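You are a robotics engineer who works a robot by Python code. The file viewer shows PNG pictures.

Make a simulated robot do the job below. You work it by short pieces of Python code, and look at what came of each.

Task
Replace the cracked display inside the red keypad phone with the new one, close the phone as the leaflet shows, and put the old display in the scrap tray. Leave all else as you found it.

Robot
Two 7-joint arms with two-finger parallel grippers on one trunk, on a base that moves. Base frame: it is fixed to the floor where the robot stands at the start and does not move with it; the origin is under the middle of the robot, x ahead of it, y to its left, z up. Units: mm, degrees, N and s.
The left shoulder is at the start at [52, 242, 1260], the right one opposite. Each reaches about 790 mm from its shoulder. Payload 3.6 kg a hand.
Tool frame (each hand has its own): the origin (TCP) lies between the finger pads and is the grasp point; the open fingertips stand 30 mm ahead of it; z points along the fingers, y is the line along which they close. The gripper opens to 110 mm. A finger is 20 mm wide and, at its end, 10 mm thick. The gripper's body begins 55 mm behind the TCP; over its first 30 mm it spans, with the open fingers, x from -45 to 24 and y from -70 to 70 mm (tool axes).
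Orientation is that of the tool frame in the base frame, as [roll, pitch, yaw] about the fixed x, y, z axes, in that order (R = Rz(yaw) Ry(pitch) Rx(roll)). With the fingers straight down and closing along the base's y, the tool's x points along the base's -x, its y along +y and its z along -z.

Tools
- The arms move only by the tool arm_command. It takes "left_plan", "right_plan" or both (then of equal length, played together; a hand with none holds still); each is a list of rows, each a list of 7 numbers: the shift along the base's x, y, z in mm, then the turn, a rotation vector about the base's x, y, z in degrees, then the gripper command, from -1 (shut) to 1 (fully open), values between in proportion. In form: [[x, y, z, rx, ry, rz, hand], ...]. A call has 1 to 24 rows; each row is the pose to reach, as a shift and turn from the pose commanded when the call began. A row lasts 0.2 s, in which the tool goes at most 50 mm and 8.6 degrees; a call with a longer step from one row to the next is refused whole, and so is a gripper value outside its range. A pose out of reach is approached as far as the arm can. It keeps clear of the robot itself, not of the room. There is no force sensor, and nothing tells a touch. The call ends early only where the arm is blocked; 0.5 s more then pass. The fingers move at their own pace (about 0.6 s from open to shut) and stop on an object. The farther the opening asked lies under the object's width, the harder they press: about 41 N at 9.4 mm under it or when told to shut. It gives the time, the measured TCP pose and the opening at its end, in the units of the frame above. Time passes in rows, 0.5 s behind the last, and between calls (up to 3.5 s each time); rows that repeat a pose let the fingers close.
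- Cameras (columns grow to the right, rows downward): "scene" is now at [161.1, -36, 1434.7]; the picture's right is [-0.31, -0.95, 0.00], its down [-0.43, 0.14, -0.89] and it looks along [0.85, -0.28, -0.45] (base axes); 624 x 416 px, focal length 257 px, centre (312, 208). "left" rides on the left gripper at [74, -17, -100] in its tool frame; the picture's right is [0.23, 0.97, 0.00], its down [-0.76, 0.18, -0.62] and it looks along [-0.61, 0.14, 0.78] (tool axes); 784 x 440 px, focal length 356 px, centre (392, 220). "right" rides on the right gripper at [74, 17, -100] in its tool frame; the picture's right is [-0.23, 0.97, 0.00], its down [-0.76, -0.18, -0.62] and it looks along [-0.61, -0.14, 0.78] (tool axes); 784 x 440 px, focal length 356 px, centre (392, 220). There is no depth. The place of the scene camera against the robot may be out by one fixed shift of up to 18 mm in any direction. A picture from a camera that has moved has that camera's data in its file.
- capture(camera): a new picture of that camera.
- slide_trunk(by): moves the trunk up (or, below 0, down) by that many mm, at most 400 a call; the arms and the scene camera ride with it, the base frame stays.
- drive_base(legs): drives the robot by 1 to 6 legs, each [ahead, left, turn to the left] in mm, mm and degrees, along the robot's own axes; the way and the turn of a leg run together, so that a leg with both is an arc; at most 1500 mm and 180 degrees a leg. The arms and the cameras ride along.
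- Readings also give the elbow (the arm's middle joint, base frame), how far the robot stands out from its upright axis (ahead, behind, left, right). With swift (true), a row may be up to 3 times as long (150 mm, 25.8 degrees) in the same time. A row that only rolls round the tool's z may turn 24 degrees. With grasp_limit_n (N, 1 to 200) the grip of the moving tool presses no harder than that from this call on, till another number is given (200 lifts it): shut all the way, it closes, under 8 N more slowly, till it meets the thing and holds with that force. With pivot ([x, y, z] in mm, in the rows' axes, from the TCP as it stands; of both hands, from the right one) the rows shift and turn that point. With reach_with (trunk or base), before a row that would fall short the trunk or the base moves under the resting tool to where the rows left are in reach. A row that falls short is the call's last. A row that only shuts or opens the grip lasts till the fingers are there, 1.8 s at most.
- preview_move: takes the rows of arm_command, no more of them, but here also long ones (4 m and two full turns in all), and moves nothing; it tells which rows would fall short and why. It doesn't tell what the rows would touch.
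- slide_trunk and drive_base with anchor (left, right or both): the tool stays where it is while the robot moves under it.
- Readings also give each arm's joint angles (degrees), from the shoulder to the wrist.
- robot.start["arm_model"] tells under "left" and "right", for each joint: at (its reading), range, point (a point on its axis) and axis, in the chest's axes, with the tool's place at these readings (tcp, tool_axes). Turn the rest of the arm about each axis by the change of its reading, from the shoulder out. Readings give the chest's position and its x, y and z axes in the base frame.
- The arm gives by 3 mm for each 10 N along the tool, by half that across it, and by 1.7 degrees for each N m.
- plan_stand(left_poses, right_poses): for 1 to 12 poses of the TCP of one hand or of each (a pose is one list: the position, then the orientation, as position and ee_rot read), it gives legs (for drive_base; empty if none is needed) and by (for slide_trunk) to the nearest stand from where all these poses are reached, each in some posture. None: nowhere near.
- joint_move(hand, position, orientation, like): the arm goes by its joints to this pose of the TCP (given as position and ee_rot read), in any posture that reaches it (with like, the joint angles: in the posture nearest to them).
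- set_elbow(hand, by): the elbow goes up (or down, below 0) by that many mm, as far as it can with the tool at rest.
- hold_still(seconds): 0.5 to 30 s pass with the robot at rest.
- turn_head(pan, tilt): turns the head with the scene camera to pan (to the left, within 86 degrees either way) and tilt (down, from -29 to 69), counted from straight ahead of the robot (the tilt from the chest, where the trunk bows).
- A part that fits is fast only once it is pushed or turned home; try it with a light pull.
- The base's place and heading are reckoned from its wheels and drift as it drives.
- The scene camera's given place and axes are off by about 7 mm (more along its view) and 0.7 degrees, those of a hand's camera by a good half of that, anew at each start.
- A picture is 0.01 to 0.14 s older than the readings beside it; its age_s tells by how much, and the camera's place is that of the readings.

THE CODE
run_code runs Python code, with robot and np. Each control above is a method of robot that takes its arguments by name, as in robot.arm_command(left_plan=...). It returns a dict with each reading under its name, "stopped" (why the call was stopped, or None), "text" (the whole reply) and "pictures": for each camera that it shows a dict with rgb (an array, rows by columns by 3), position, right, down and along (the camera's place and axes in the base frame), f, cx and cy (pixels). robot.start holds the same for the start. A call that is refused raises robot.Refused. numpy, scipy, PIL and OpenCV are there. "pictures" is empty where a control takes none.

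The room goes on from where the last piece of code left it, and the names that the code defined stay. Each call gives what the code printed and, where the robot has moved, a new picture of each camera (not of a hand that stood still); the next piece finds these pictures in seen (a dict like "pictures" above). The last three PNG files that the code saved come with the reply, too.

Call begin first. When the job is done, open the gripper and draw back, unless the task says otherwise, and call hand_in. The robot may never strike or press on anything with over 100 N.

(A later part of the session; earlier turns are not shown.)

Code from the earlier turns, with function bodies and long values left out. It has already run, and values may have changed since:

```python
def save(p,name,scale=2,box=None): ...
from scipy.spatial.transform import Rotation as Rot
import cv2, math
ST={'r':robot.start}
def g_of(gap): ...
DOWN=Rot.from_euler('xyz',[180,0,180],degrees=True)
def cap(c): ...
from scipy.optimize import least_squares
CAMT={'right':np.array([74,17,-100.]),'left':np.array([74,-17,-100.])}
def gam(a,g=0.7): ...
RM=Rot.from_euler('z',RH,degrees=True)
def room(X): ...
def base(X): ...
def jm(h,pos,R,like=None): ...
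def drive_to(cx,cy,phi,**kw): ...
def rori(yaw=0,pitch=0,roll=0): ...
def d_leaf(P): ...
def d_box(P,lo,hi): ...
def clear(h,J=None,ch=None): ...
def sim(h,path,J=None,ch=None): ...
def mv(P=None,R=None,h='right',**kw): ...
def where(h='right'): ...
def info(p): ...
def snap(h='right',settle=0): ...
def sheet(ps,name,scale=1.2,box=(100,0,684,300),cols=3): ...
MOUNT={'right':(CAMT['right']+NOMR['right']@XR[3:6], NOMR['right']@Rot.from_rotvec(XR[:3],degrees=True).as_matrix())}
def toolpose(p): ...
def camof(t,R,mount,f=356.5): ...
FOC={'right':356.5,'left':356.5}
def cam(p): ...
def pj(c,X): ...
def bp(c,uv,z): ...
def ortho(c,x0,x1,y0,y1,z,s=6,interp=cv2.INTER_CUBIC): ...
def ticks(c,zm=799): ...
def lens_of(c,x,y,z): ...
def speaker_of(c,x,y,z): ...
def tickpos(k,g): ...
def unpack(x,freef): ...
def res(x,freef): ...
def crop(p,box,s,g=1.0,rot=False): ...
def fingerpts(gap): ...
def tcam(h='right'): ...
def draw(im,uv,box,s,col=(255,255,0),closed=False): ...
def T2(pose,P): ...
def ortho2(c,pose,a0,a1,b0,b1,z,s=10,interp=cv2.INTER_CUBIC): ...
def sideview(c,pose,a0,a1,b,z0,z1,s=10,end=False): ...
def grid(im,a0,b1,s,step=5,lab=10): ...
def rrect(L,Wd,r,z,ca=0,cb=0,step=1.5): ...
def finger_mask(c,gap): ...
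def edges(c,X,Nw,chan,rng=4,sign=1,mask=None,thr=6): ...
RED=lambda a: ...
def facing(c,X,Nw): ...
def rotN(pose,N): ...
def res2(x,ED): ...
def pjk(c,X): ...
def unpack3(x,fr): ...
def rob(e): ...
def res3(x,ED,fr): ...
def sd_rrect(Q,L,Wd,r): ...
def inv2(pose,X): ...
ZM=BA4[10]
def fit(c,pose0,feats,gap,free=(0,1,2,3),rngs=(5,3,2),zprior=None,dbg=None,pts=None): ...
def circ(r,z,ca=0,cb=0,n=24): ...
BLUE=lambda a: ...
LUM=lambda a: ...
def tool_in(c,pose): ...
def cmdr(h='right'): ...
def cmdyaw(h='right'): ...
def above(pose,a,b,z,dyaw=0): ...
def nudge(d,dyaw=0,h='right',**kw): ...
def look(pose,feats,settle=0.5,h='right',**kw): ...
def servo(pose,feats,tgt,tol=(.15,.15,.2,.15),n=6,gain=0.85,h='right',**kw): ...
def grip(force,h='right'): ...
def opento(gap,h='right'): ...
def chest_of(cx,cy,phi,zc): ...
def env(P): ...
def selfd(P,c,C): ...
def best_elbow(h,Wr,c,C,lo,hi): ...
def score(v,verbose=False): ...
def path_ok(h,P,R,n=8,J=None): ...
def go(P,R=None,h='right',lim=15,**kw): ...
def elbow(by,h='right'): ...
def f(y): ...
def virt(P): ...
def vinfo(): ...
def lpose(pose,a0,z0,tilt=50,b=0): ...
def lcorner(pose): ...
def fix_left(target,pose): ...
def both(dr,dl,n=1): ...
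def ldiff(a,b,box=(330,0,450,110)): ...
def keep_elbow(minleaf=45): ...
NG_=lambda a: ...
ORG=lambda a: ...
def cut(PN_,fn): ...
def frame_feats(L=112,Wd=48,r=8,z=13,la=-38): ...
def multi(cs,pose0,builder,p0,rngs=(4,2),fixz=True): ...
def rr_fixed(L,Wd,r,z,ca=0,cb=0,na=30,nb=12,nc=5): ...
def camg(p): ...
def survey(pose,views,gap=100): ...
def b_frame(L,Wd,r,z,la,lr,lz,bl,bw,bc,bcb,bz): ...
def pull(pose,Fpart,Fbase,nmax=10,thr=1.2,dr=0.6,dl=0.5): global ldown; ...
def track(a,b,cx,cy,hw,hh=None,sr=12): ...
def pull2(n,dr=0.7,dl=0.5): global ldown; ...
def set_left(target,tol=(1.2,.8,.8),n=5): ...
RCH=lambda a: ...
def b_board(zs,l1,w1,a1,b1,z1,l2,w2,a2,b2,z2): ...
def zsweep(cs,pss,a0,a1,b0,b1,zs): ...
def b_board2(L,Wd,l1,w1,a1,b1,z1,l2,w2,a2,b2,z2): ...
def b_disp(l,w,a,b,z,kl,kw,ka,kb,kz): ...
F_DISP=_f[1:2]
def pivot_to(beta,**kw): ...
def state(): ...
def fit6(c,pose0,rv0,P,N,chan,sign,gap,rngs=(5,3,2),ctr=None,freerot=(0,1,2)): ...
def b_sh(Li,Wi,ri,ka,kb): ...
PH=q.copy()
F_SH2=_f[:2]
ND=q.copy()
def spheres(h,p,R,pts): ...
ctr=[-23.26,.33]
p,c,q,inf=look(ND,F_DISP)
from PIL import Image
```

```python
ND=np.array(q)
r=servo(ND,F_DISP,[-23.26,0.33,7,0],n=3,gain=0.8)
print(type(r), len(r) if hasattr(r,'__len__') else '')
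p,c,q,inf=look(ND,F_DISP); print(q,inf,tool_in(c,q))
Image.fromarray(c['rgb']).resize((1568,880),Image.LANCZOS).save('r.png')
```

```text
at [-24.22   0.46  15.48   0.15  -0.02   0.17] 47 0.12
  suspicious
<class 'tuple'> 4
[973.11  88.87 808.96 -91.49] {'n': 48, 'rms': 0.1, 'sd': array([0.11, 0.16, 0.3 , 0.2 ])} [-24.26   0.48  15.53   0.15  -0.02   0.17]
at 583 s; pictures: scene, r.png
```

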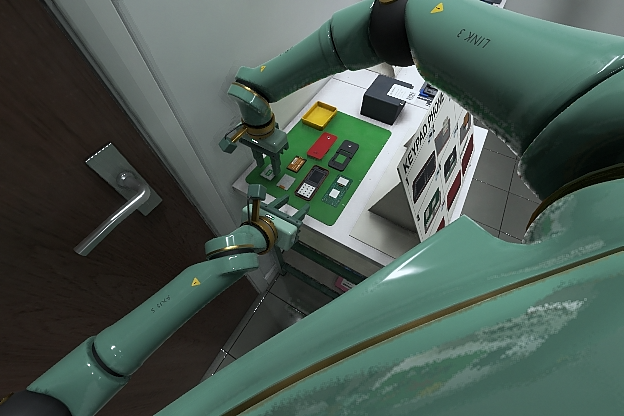

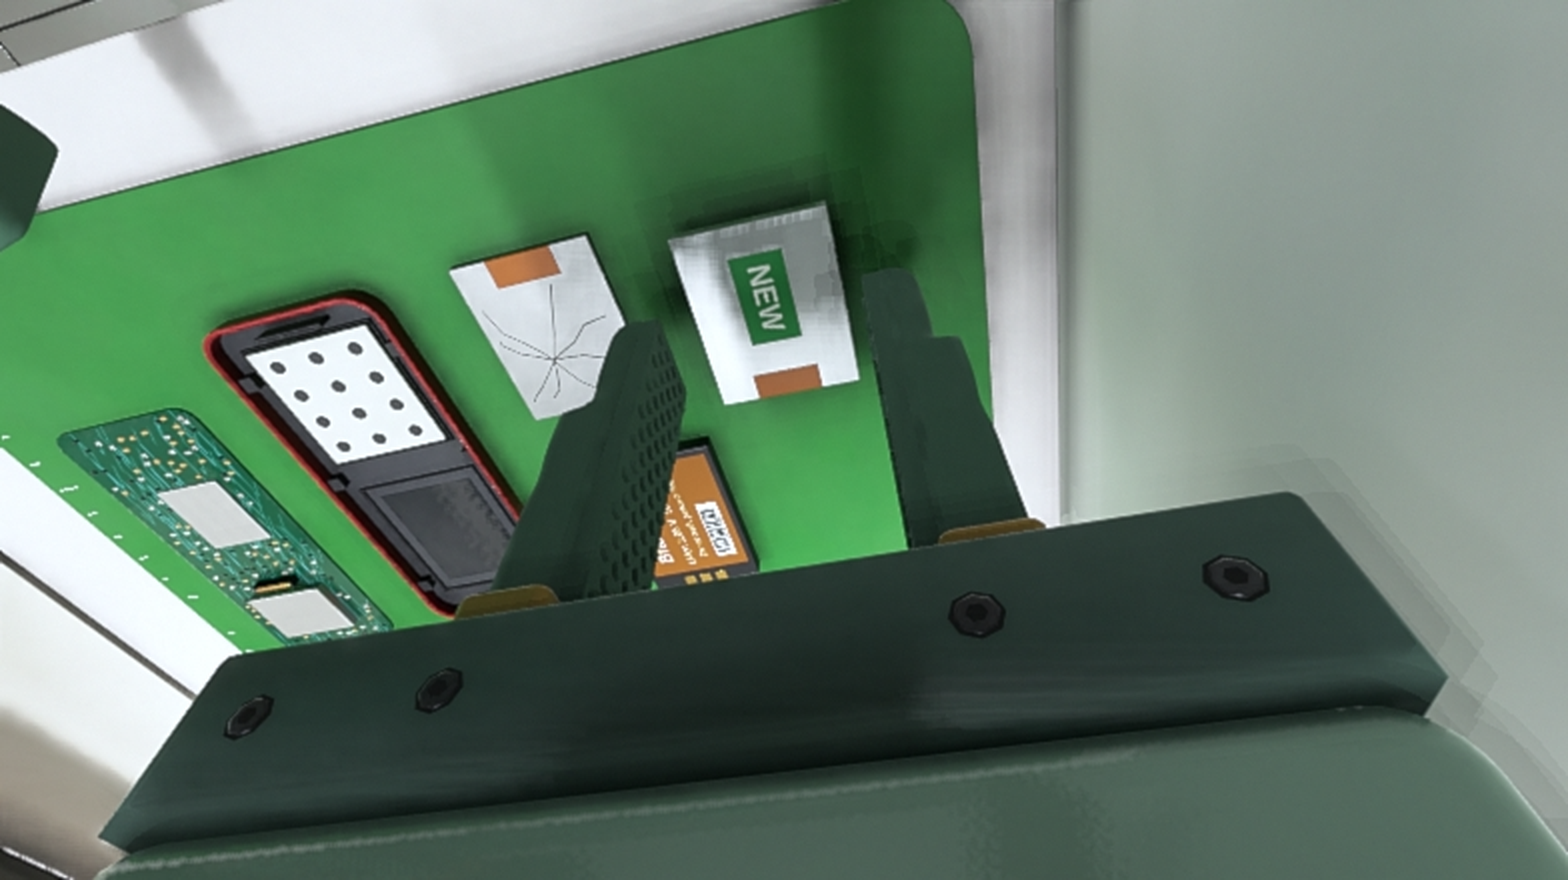

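```python
nudge(rotN(ND,np.array([0.9,-0.15,-9.0])),-0.1)
p,c,q,cur=servo(ND,F_DISP,[-23.26,0.33,4.0,0],n=3,gain=0.7,tol=(.3,.3,.4,.2))
where('right')
Image.fromarray(c['rgb']).resize((1568,880),Image.LANCZOS).save('r.png')
```

```text
at [-22.94   0.21   6.3    0.13  -0.03   0.19] 48 0.02
  at [-23.66   0.21   4.91   0.16  -0.06   0.18] 48 0.03
  at [-23.47   0.57   4.37   0.11  -0.04   0.23] 48 0.06
right [974.2 113.  842.6] rpy [ -0.    0.2 -91.4] gap 41.1 J [91.0, 17.5, -124.0, 63.2, -94.9, 65.8, -91.7] {'leaf': 65, 'wall': 14, 'handle': 143, 'table': 91, 'box': 268}
at 586 s; pictures: scene, right, r.png
```

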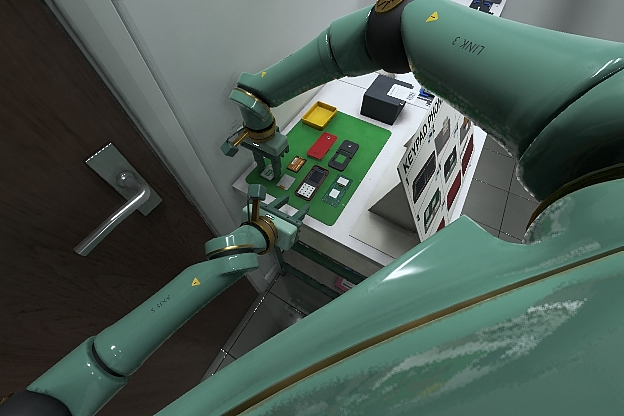

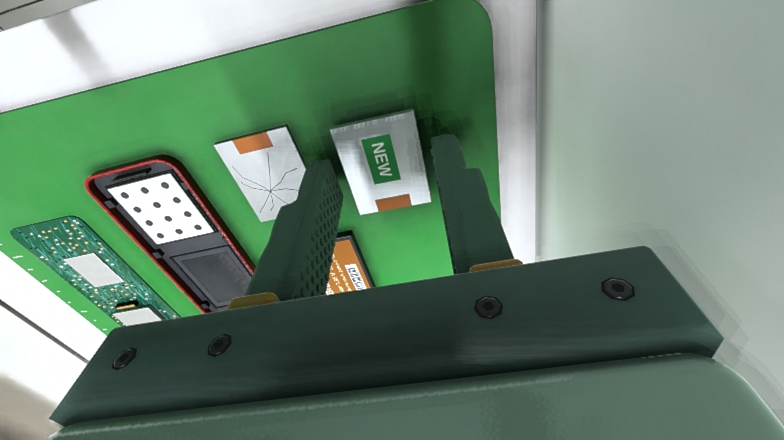

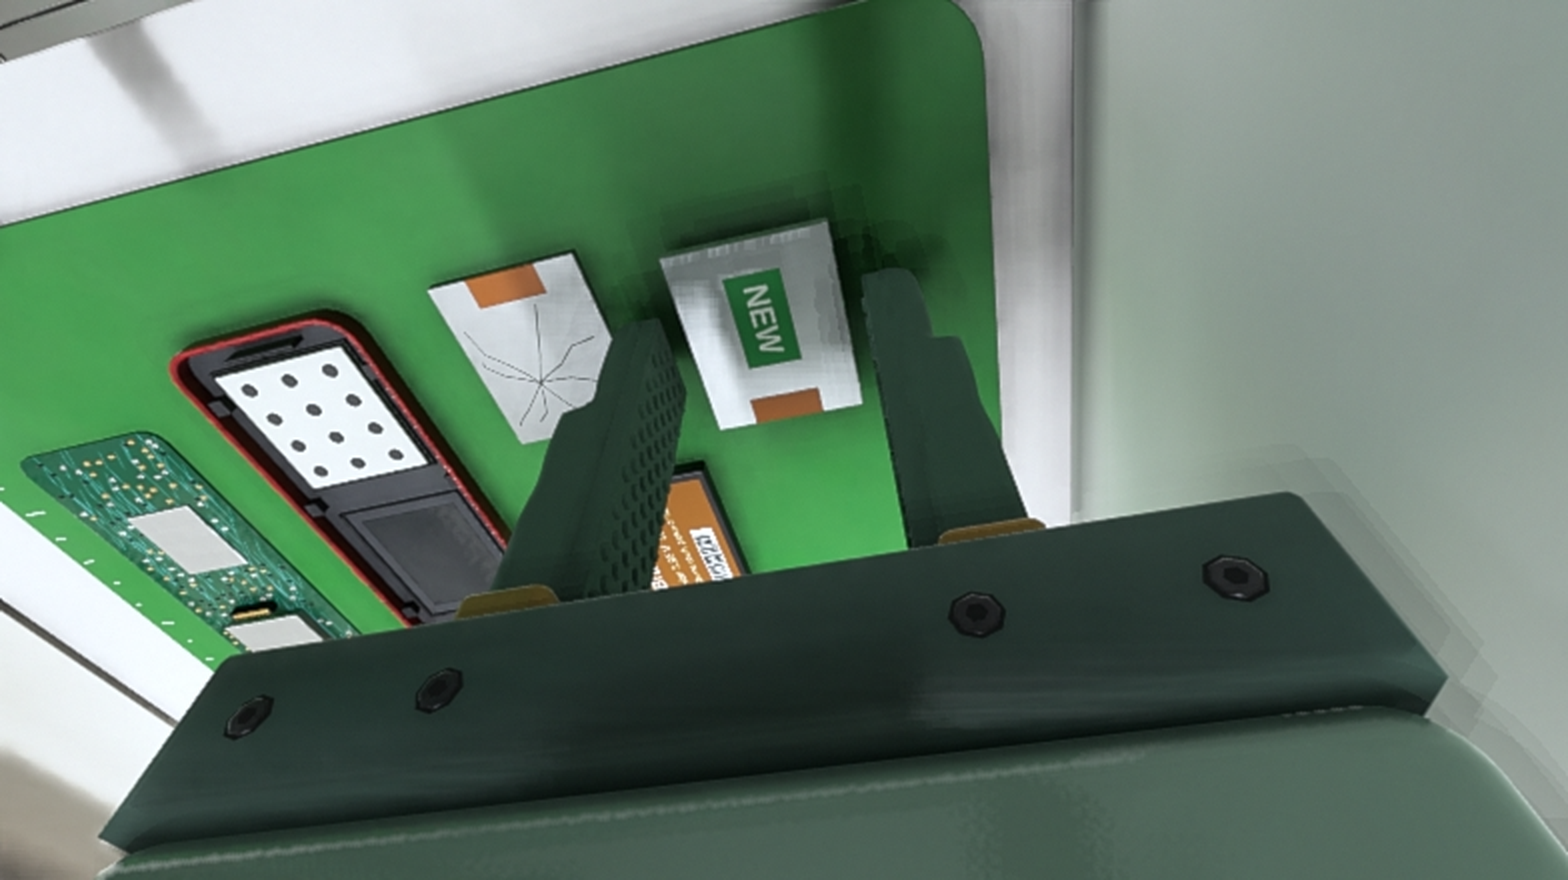

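```python
ND=np.array(q)
p,c,q,cur=servo(ND,F_DISP,[-23.26,0.33,1.9,0],n=6,gain=0.6,tol=(.3,.25,.2,.2))
print(q)
```

```text
at [-23.43   0.57   4.34   0.16  -0.04   0.23] 48 0.01
  at [-23.73   0.61   2.41  -0.37  -0.04   0.15] 48 0.1
  at [-23.53   0.97   1.89   0.11  -0.11   0.23] 47 0.12
  at [-23.52  -0.06   2.39   0.08  -0.1    0.17] 48 0.11
  at [-23.66  -0.04   2.32   0.12  -0.1    0.17] 48 0.11
  at [-23.45   0.3    1.7    0.1   -0.11   0.18] 48 0.11
[972.6   89.65 809.44 -91.39]
at 592 s; pictures: scene
```

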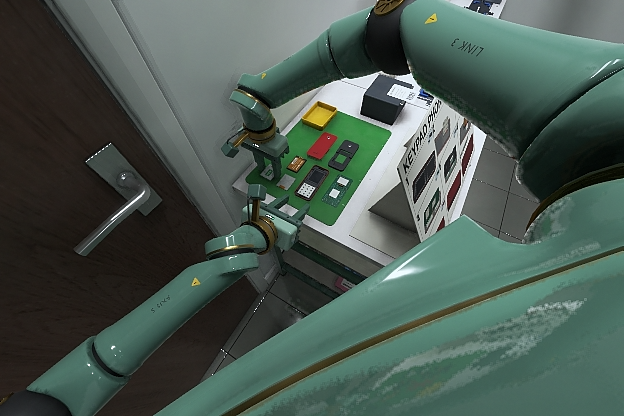

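```python
ND=np.array(q)
g=grip(6)
p,c,q,inf=look(ND,F_DISP); print(q,inf,tool_in(c,q))
C_ND_GRIP=c
Image.fromarray(c['rgb'][60:260,260:500]).resize((1200,1000),Image.LANCZOS).save('r.png')
```

```text
gap 33.6
[973.77  88.82 809.75 -90.8 ] {'n': 27, 'rms': 0.11, 'sd': array([0.28, 0.2 , 0.37, 0.39])} [-22.81   0.18   1.05  -0.49  -0.21   0.28]
at 594 s; pictures: scene, right, r.png
```

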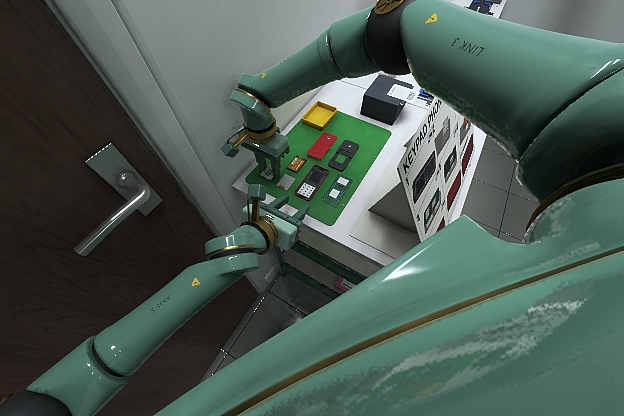

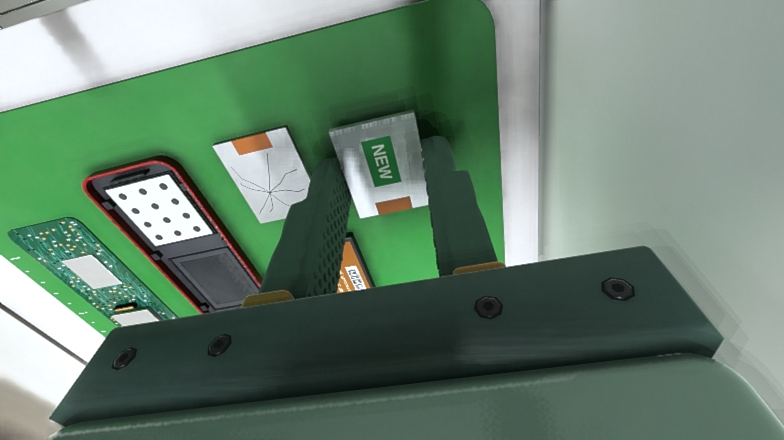

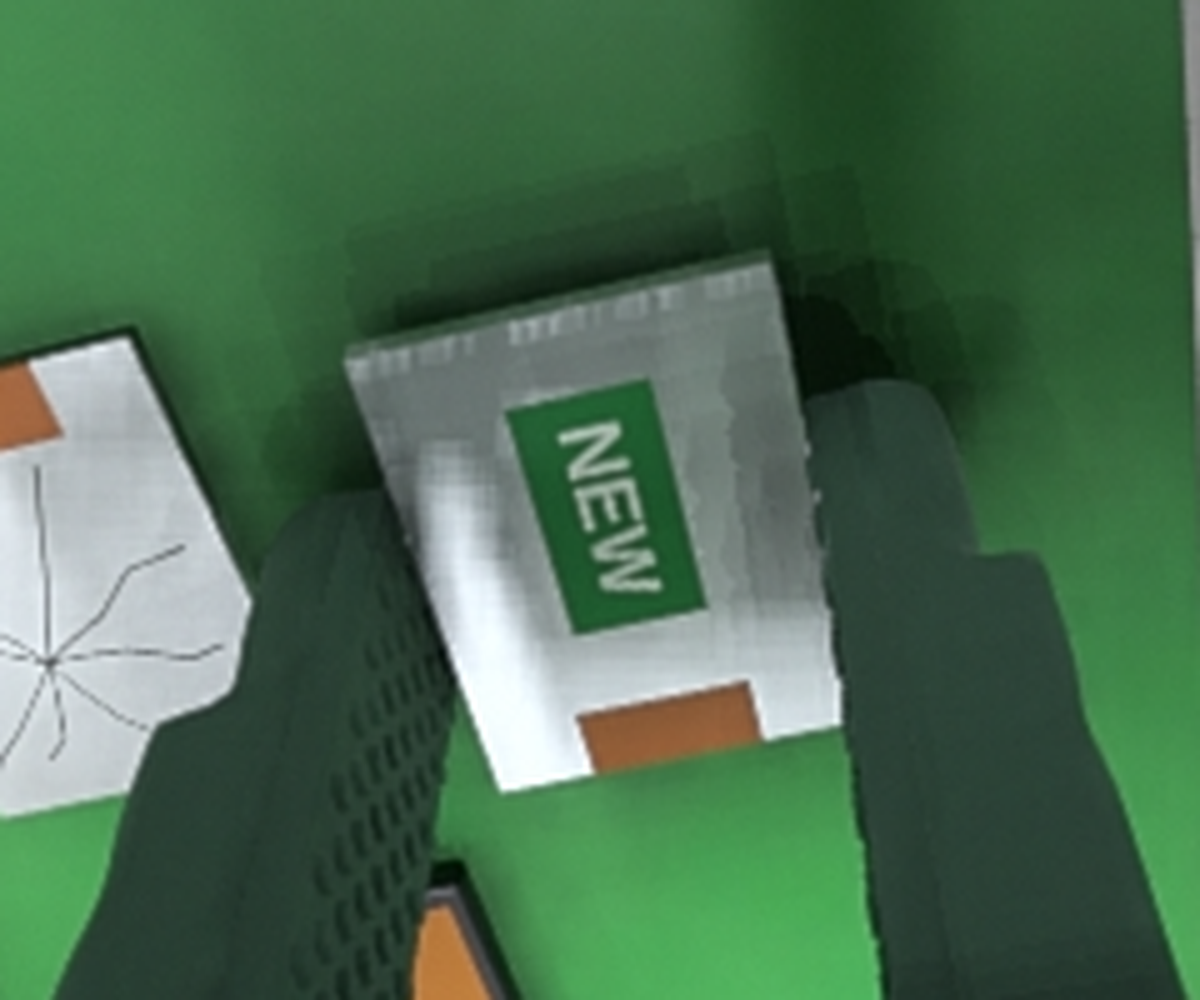

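```python
nudge([0,0,4],step=2)
c1=snap('right',0.5)
print(track(C_ND_GRIP,c1,380,162,22,26) if True else '')
nudge([-6,0,21],step=5)
c2=snap('right',0.5)
print(track(C_ND_GRIP,c2,380,162,22,26))
where('right')
Image.fromarray(c2['rgb'][60:260,260:500]).resize((1200,1000),Image.LANCZOS).save('r.png')
```

```text
[-0.01  0.02]
[-0.02  0.01]
right [967.9 112.9 866.4] rpy [ -0.2   0.3 -91.4] gap 33.6 J [94.5, 19.9, -124.3, 68.6, -95.5, 67.2, -89.9] {'leaf': 79, 'wall': 21, 'handle': 139, 'table': 114, 'box': 269}
at 597 s; pictures: scene, right, r.png
```

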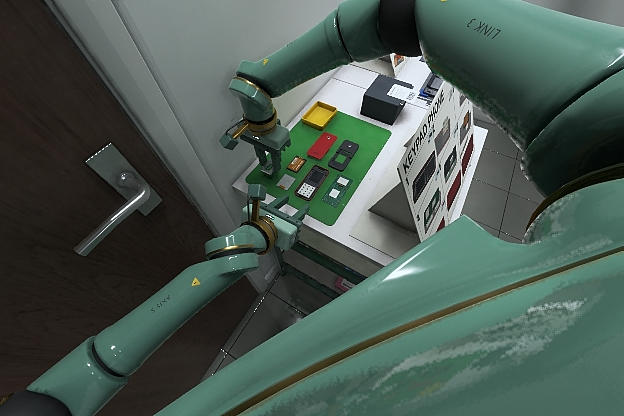

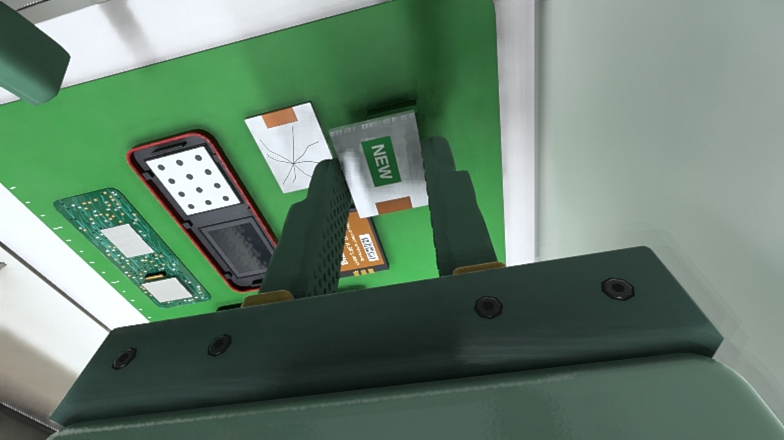

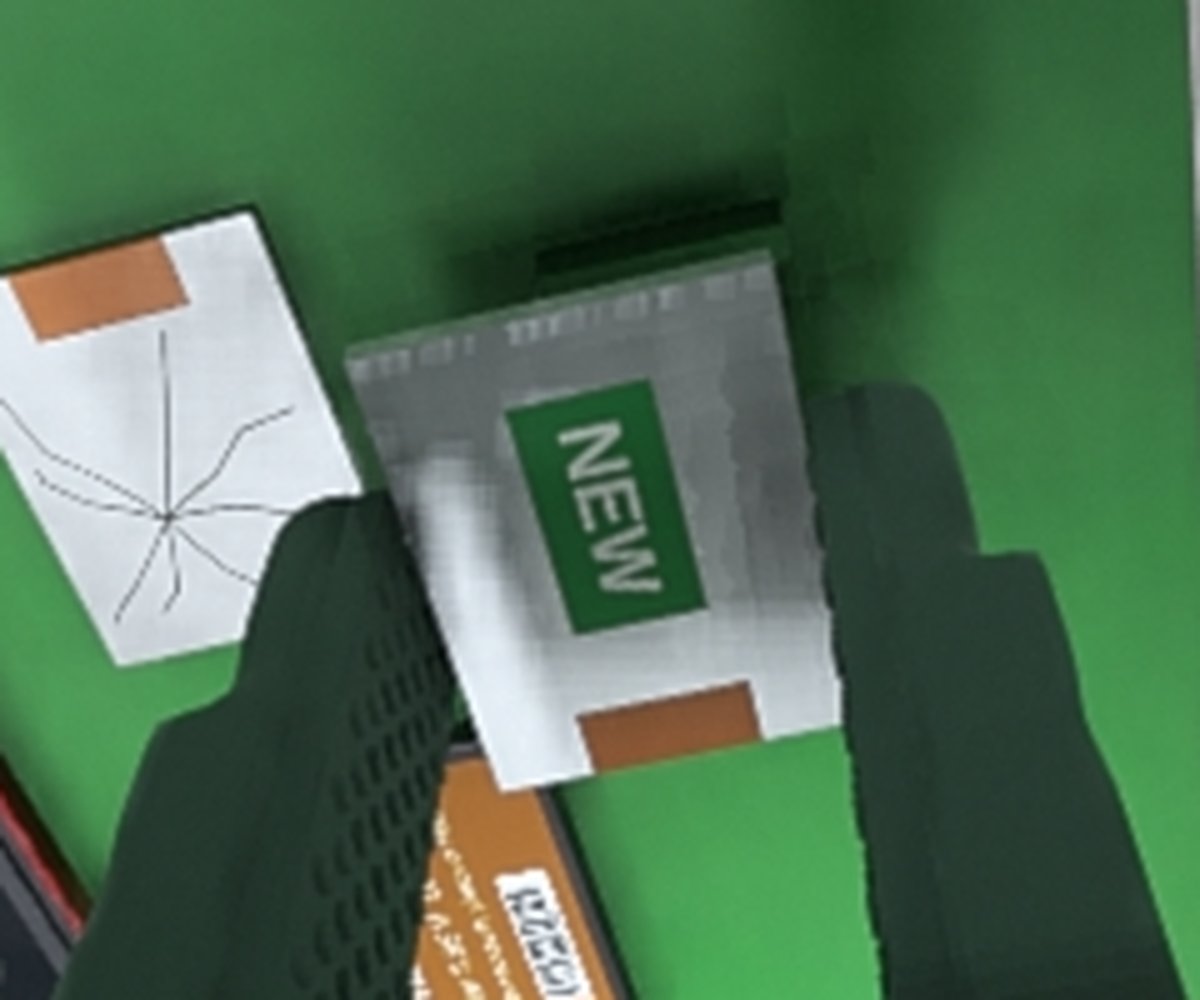

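```python
go([900,60,868],rori(268.5),lim=10,step=15)
where('right')
for y in [225,180,135,90.5]:
    keep_elbow()
    go([900,60,868],rori(y),astep=6)
    where('right')
c2=snap('right',0.5)
print(track(C_ND_GRIP,c2,380,162,22,26))
```

```text
right [899.3  60.9 867.9] rpy [ -0.1   0.3 -91.4] gap 33.6 J [96.9, 34.2, -126.0, 82.3, -100.8, 64.3, -88.7] {'leaf': 77, 'wall': 89, 'handle': 199, 'table': 115, 'box': 217}
right [900.7  60.9 868.5] rpy [  -0.2   -0.1 -135.3] gap 33.6 J [95.4, 35.0, -123.0, 82.3, -103.6, 66.7, -45.2] {'leaf': 73, 'wall': 52, 'handle': 223, 'table': 117, 'box': 198}
right [899.2  60.3 868.3] rpy [  -0.1    0.  -179.9] gap 33.6 J [93.4, 36.3, -119.4, 82.6, -107.1, 69.3, -1.0] {'leaf': 65, 'wall': 42, 'handle': 246, 'table': 117, 'box': 207}
right [899.7  60.7 867.9] rpy [  -0.1    0.1 -179.7] gap 33.6 J [104.7, 28.3, -140.5, 82.8, -86.3, 53.5, 1.2] {'leaf': 102, 'wall': 41, 'handle': 246, 'table': 117, 'box': 207}
elbow [ 687.3   34.  1253. ]
right [900.6  61.4 870.2] rpy [ -0.1  -0.2 134.8] gap 33.6 J [98.0, 34.3, -126.4, 83.2, -100.8, 64.5, 45.5] {'leaf': 77, 'wall': 76, 'handle': 237, 'table': 117, 'box': 192}
right [899.1  62.2 868.3] rpy [-0.   0.  90.4] gap 33.6 J [96.2, 35.6, -123.2, 83.7, -104.3, 66.9, 90.0] {'leaf': 71, 'wall': 90, 'handle': 249, 'table': 117, 'box': 175}
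[0.08 0.02]
at 608 s; pictures: scene, right
```

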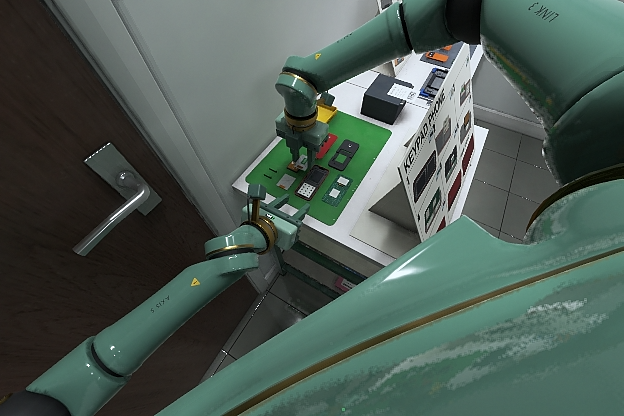

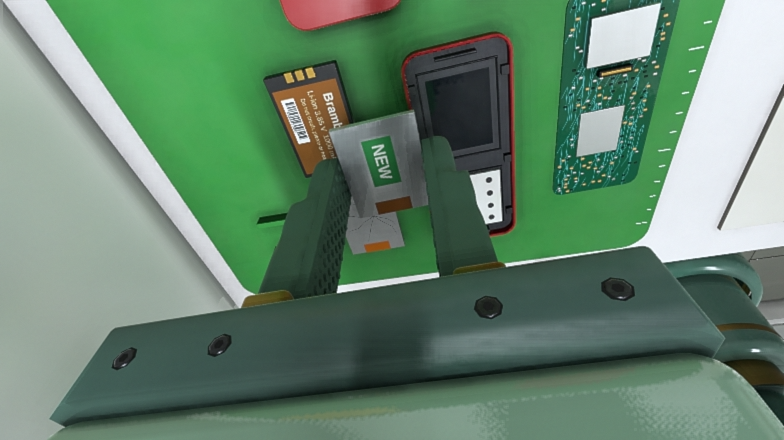

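```python
p,c,q,inf=look(PH,F_SH2); print(q,inf,tool_in(c,q))
```

```text
[861.82  83.67 803.02  90.62] {'n': 59, 'rms': 0.12, 'sd': array([0.1 , 0.1 , 0.36, 0.09])} [-21.37 -37.93  35.53   0.04   0.04  -0.02]
at 609 s; pictures: scene
```

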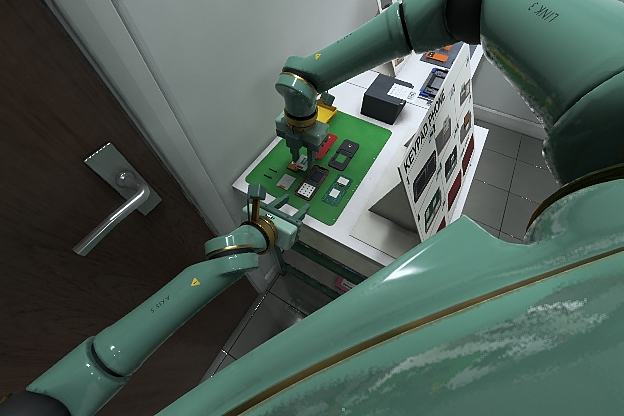

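```python
PH=np.array([q[0]-0.2,q[1]-0.2,ZM,q[3]])
r=mv(g=g_of(56),h='left',hold=4,grasp_limit_n=15); print(r['left_finger_gap'])
go(*lpose(PH,60,16,62),h='left')
print(lcorner(PH)); where('left')
set_left([43,0,6])
cl=snap('left',0.3)
```

```text
55.5
[59.73  0.79 17.67]
left [859.8 165.  844. ] rpy [-0.3 62.1 90.7] gap 55.5 J [43.1, 5.1, -80.2, 80.9, 17.8, -29.6, -141.9] {'leaf': 98, 'wall': 78, 'handle': 60, 'table': 38, 'box': 400}
left corner [42.06  0.37  6.31]
Traceback (most recent call last):
  File "code94", line 6, in <module>
    cl=snap('left',0.3)
  File "code25", line 2, in snap
    if settle: upd(robot.hold_still(seconds=settle))
                   ~~~~~~~~~~~~~~~~^^^^^^^^^^^^^^^^
Refused: 0.3 is not a number from 0.5 to 30
at 614 s; pictures: scene, left
```

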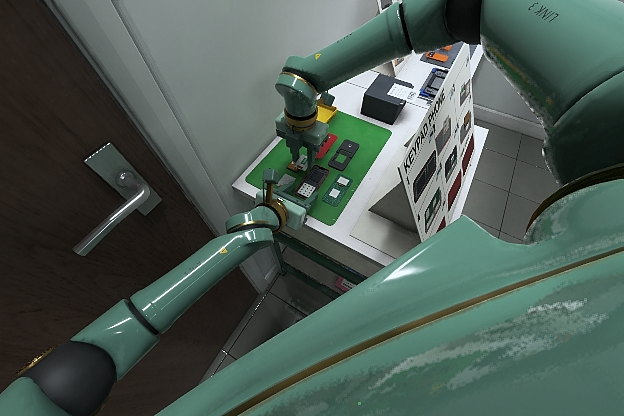

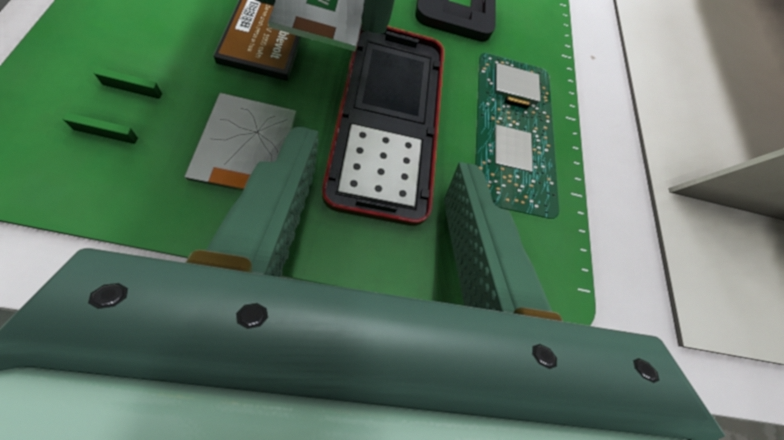

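```python
set_left([43,0,1.4])
grip(15,'left')
p,c,q,inf=look(PH,F_SH2); print(q,inf,tool_in(c,q))
PH=np.array([q[0],q[1],ZM,q[3]])
keep_elbow()
go(*above(PH,-23,0,22),step=10)
p,c,q,inf=look(PH,F_SH2); print(q,inf,tool_in(c,q))
where('right')
Image.fromarray(c['rgb'][20:320,220:560]).resize((1360,1200),Image.LANCZOS).save('r.png')
```

```text
left corner [44.18 -1.12  0.11]
gap 47.4
[862.89  83.01 804.02  90.17] {'n': 59, 'rms': 0.12, 'sd': array([0.1 , 0.11, 0.38, 0.09])} [-20.39 -36.93  34.63   0.49   0.03  -0.01]
[862.25  82.64 803.25  90.16] {'n': 63, 'rms': 0.13, 'sd': array([0.08, 0.08, 0.2 , 0.1 ])} [-20.36   0.05  22.67   0.01  -0.04  -0.02]
right [861.4  62.  855.9] rpy [-0.   0.  90.1] gap 33.6 J [96.8, 40.3, -126.4, 91.2, -107.5, 63.1, 95.5] {'leaf': 51, 'wall': 126, 'handle': 259, 'table': 104, 'box': 170}
at 621 s; pictures: scene, right, left, r.png
```

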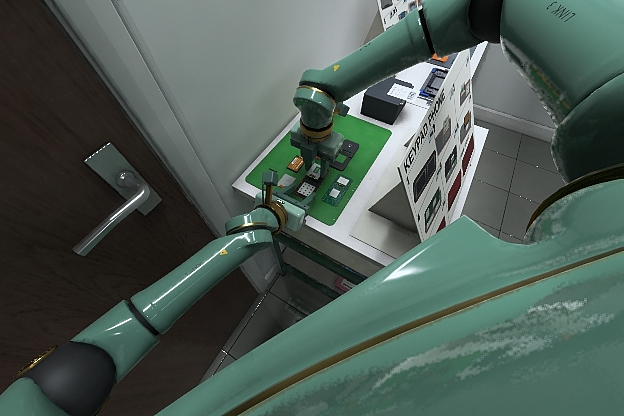

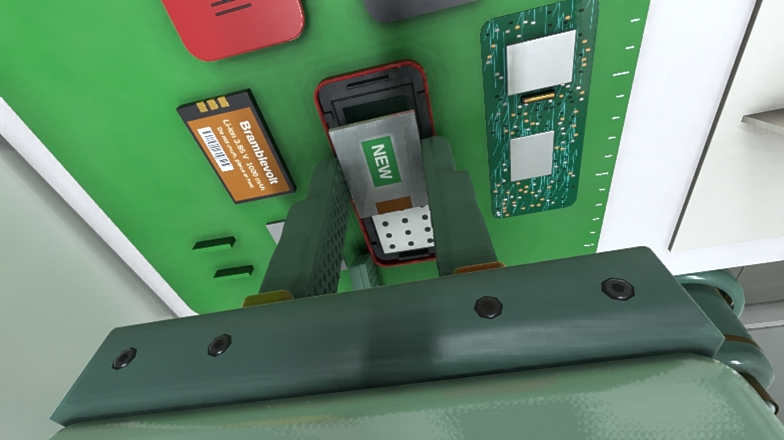

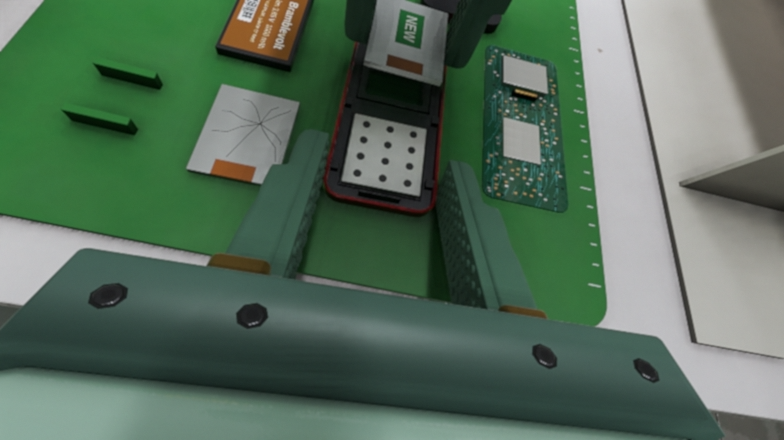

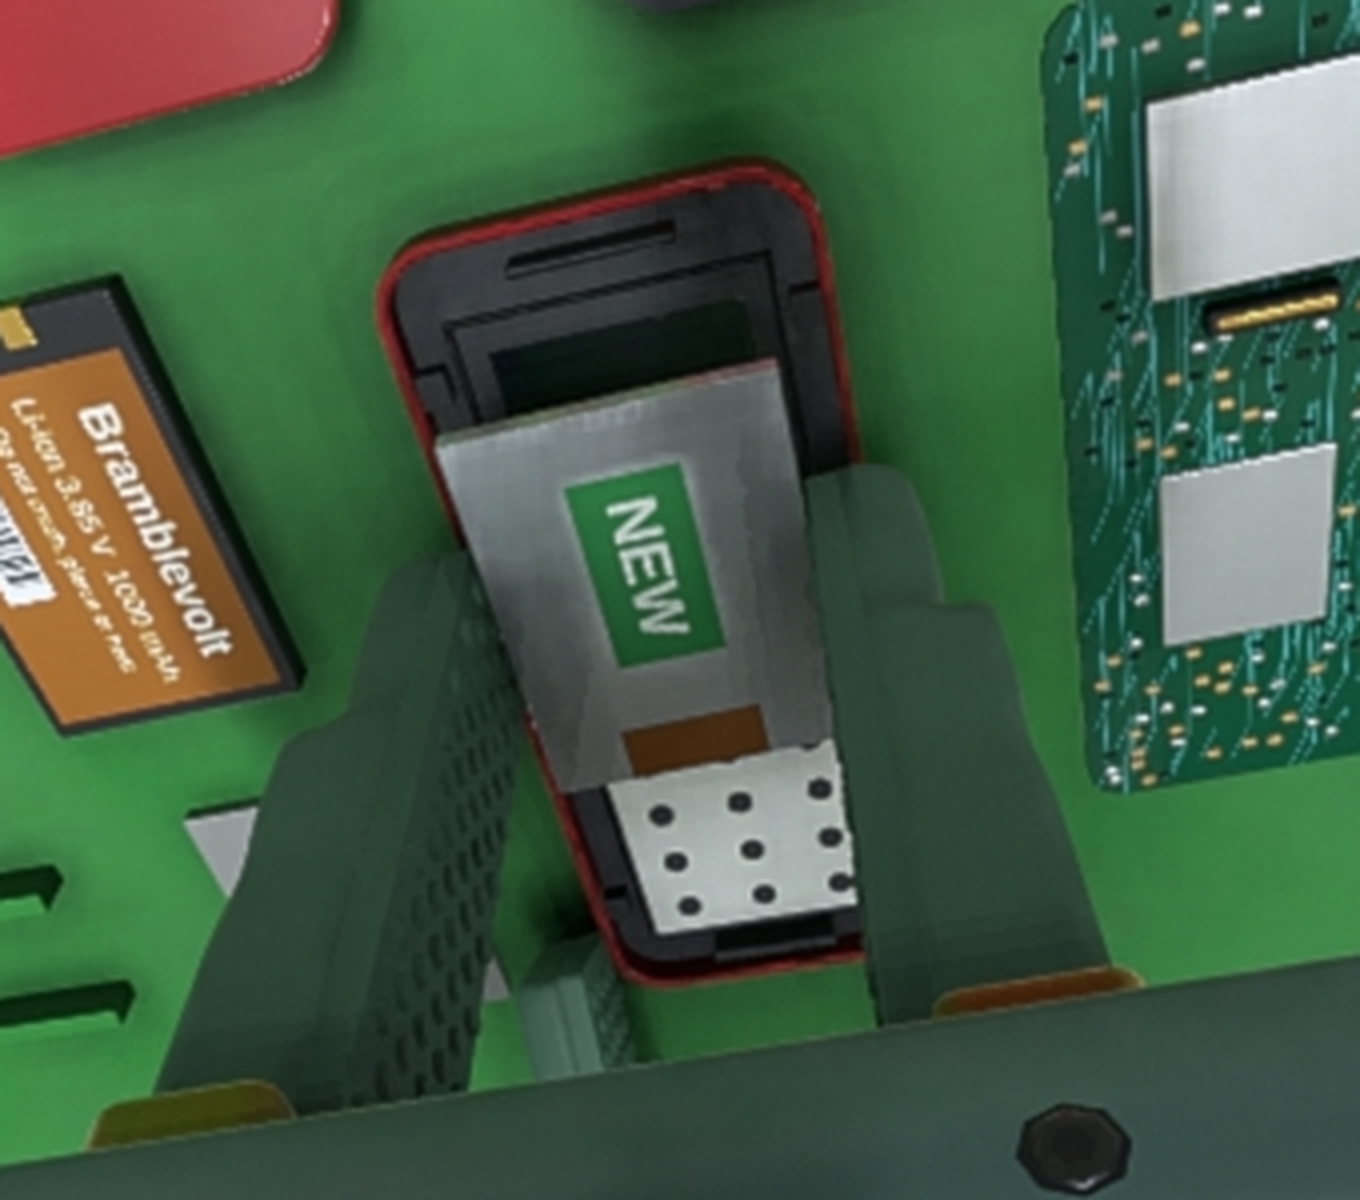

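```python
def toolcam(p):
    c=cam(p); return c
def disp_pose_in_hand(c,tipz,a=-23.26,b=0.33):
    # pose with phone-frame convention such that tool tip is at (a,b,tipz); ignoring small tilts
    e=Rot.from_matrix(c['Rt']@DOWN.inv().as_matrix()).as_euler('xyz',degrees=True)
    tip=c['t']+c['Rt']@[0,0,30]
    ps=np.r_[0,0,0,e[2]]; ps[:3]=tip-T2(ps,[a,b,tipz]); return ps
def flat(c):
    # camera with the tool made exactly vertical at the origin
    d=camof(np.array([0,0,30.]),DOWN.as_matrix() if not hasattr(c['Rt'],'apply') else DOWN,MOUNT['right'],FOC['right']); d['rgb']=c['rgb']; d['hand']='right'; d['t']=np.array([0,0,30.]); d['Rt']=DOWN.as_matrix(); return d
ims=[]
for cc in (C_ND_GRIP,cam(c2),c):
    d=flat(cc)
    ims.append(ortho2(d,[0,0,0,0],-30,30,-22,22,1.9,s=12))
im=np.vstack(ims).copy()
for k in range(3):
    y0=k*44*12
    cv2.rectangle(im,(int(8*12),y0+5*12),(52*12,y0+39*12),(255,255,0),1)
Image.fromarray(im).save('o.png')
```

```text
at 621 s; pictures: o.png
```

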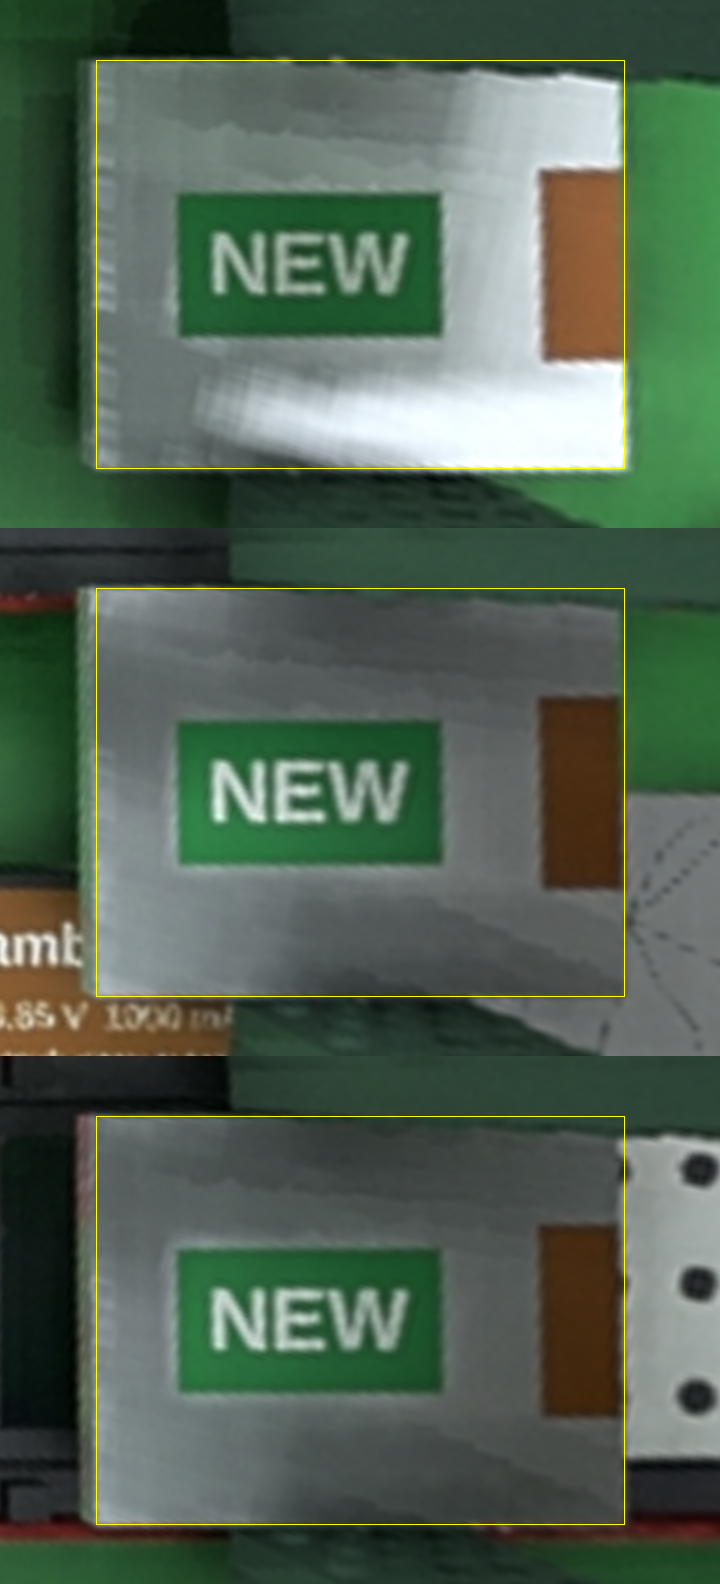

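```python
cur=tool_in(c,q)
nudge(rotN(q,np.array([-22.8,0.05,10])-cur[:3]),step=4)
p,c,q,cur=servo(PH,F_SH2,[-22.8,0.05,7.5,0],n=4,gain=0.6,tol=(.2,.2,.4,.15))
print(q)
im=ortho2(c,q,-60,10,-28,28,1.8,s=14)
im=gam(im,0.6).copy()
def rect(im,a0,b1,s,A0,A1,B0,B1,col=(255,255,0)):
    cv2.rectangle(im,(int(round((A0-a0)*s)),int(round((b1-B1)*s))),(int(round((A1-a0)*s)),int(round((b1-B0)*s))),col,1)
rect(im,-60,28,14,-45,-1,-17,17)
Image.fromarray(im).save('o.png')
```

```text
at [-22.5   -0.21  10.52   0.06  -0.02  -0.01] 44 0.13
  at [-22.17  -0.14   8.91   0.07  -0.05   0.01] 43 0.03
  at [-22.96   0.49   8.49   0.08   0.02  -0.01] 43 0.1
  at [-22.82  -0.61   7.18   0.08  -0.04   0.06] 43 0.12
[863.25  82.04 802.34  90.04]
at 625 s; pictures: scene, right, o.png
```

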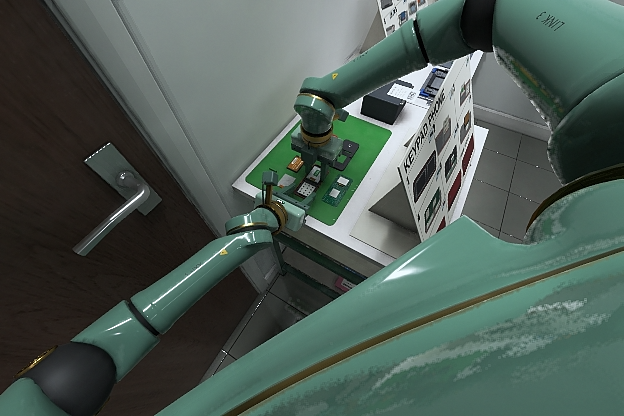

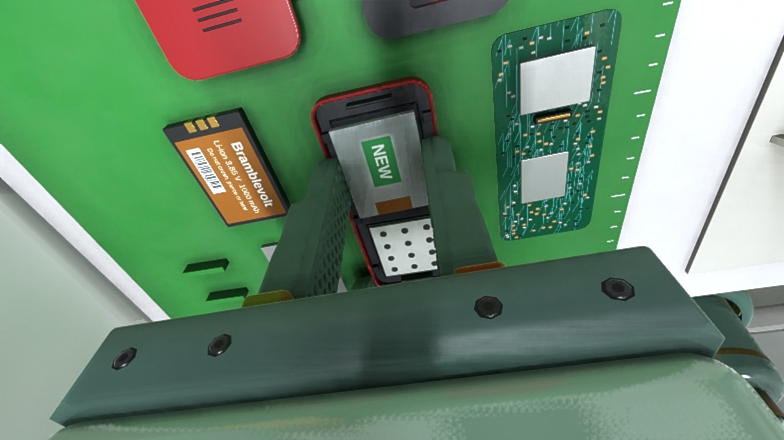

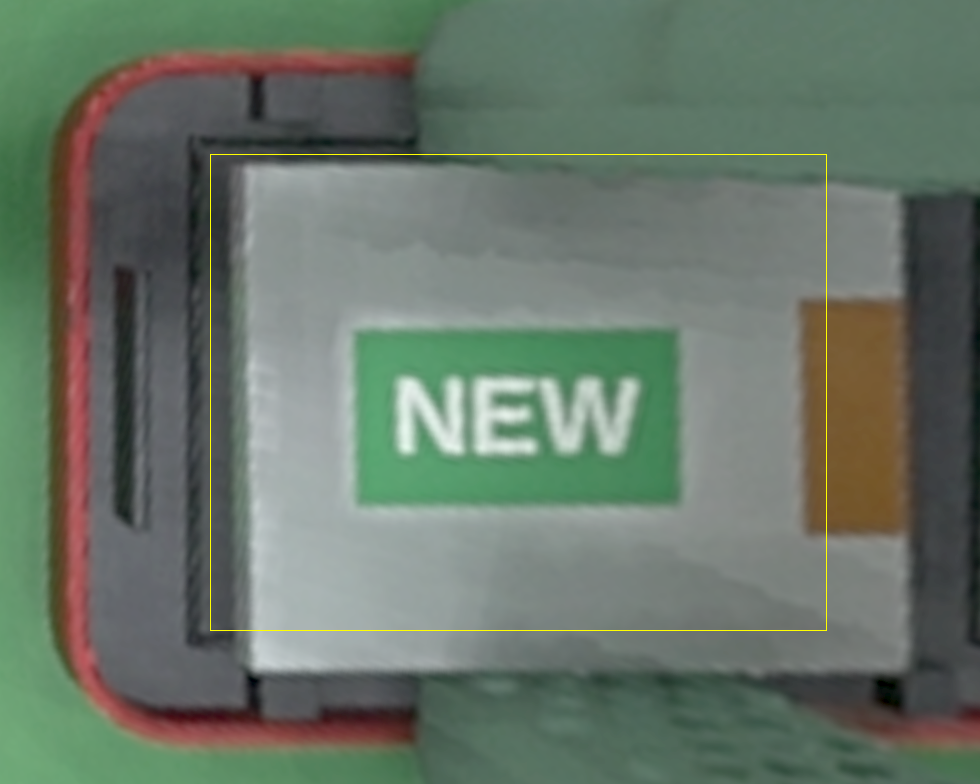

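```python
p,c,q,cur=servo(PH,F_SH2,[-22.8,0.05,5.9,0],n=12,gain=0.45,tol=(.14,.14,.22,.15))
print(q)
```

```text
at [-22.78  -0.63   7.15   0.1   -0.04   0.06] 43 0.1
  at [-23.13  -0.29   6.79   0.08  -0.08  -0.07] 40 0.09
  at [-23.15  -0.29   6.82   0.07  -0.03  -0.07] 40 0.11
  at [-23.12  -0.25   6.82   0.13  -0.14   0.03] 40 0.11
  at [-23.09  -0.24   6.79   0.16  -0.13   0.02] 40 0.1
  at [-23.04  -0.26   6.31   0.17   0.01   0.08] 40 0.11
  at [-23.01  -0.24   6.34   0.29   0.01   0.08] 40 0.12
  at [-23.1   -0.24   6.2   -0.08   0.02   0.12] 40 0.06
  at [-23.13  -0.22   6.34  -0.07   0.01   0.11] 40 0.07
  at [-23.1   -0.2    6.27  -0.07  -0.1    0.23] 40 0.09
  at [-23.08  -0.2    6.26  -0.06  -0.1    0.23] 40 0.12
  at [-23.05  -0.22   6.07  -0.1   -0.1    0.23] 40 0.1
[861.8   81.65 803.69  89.49]
at 636 s; pictures: scene
```

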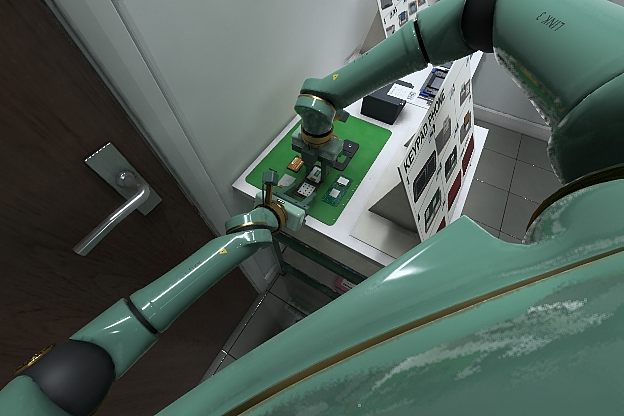

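```python
def fit6f(c,pose0,feats,gap,rngs=(4,2,2),ctr=(0,0,5.5),freerot=(0,1,2),dbg=None):
    ctr=np.array(ctr,float); R=Rot.from_euler('z',pose0[3],degrees=True); t=T2(pose0,ctr); m=finger_mask(c,gap); m=np.minimum(m,c.get('mask',m))
    for rg in rngs:
        L=[]
        for P_,N_,chan,sign,mode in feats:
            X=R.apply(P_-ctr)+t; Nw=R.apply(N_); E,n,ok,st=edges(c,X,Nw,chan,rg,sign,m); fc=facing(c,X,Nw)
            if mode=='far': ok&=fc<0.02
            if mode=='near': ok&=fc>0.05
            L.append((P_[ok],E[ok],n[ok]))
        PP=np.vstack([l[0] for l in L]);E=np.vstack([l[1] for l in L]);n=np.vstack([l[2] for l in L])
        def ap(d):
            w=np.zeros(3); w[list(freerot)]=d[3:]; return R*Rot.from_rotvec(w,degrees=True),t+d[:3]
        def f(d):
            R_,t_=ap(d); return ((pj(c,R_.apply(PP-ctr)+t_)-E)*n).sum(1)
        s=least_squares(f,np.zeros(3+len(freerot)),loss='cauchy',f_scale=.4); R,t=ap(s.x)
    sd=np.sqrt(np.diag(np.linalg.pinv(s.jac.T@s.jac)))*0.3
    tip=c['t']+c['Rt']@[0,0,30]
    return dict(t=t,rpy=R.as_euler('xyz',degrees=True),tip=R.inv().apply(tip-t)+ctr,n=len(PP),rms=round(float(np.median(abs(s.fun))),2),sd=sd)
print(fit6f(c,q,F_SH2,33.6))
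cl=snap('left')
Image.fromarray(crop(cl,(300,0,480,220),5,g=0.7)).save('l.png')
print('cmd-meas',cmdr('right')-room(ST['r']['right_position']) if 'right_position' in ST['r'] else list(ST['r'].keys()))
opento(54,'left')
nudge([0,0,4],step=2)
p,c,q,inf=look(q,F_SH2); print(q,inf,tool_in(c,q)); print(fit6f(c,q,F_SH2,33.6))
print(track(C_ND_GRIP,p,380,162,14,20))
```

```text
{'t': array([862.04,  81.76, 807.96]), 'rpy': array([-1.34,  0.92, 89.18]), 'tip': array([-23.19,  -0.14,   6.94]), 'n': 38, 'rms': 0.02, 'sd': array([0.33, 0.09, 1.4 , 1.05, 1.36, 0.42])}
cmd-meas [-0.76  0.84 -2.69]
gap 54.3
[860.99  83.4  803.62  89.58] {'n': 43, 'rms': 0.12, 'sd': array([0.1 , 0.11, 0.33, 0.09])} [-22.94  -0.18   8.39  -0.17   0.06   0.05]
{'t': array([861.08,  83.49, 808.41]), 'rpy': array([-1.13,  0.44, 89.43]), 'tip': array([-23.05,  -0.21,   8.91]), 'n': 41, 'rms': 0.09, 'sd': array([0.25, 0.08, 1.09, 0.87, 1.12, 0.34])}
[-0.01 -0.03]
at 638 s; pictures: scene, left, l.png
```

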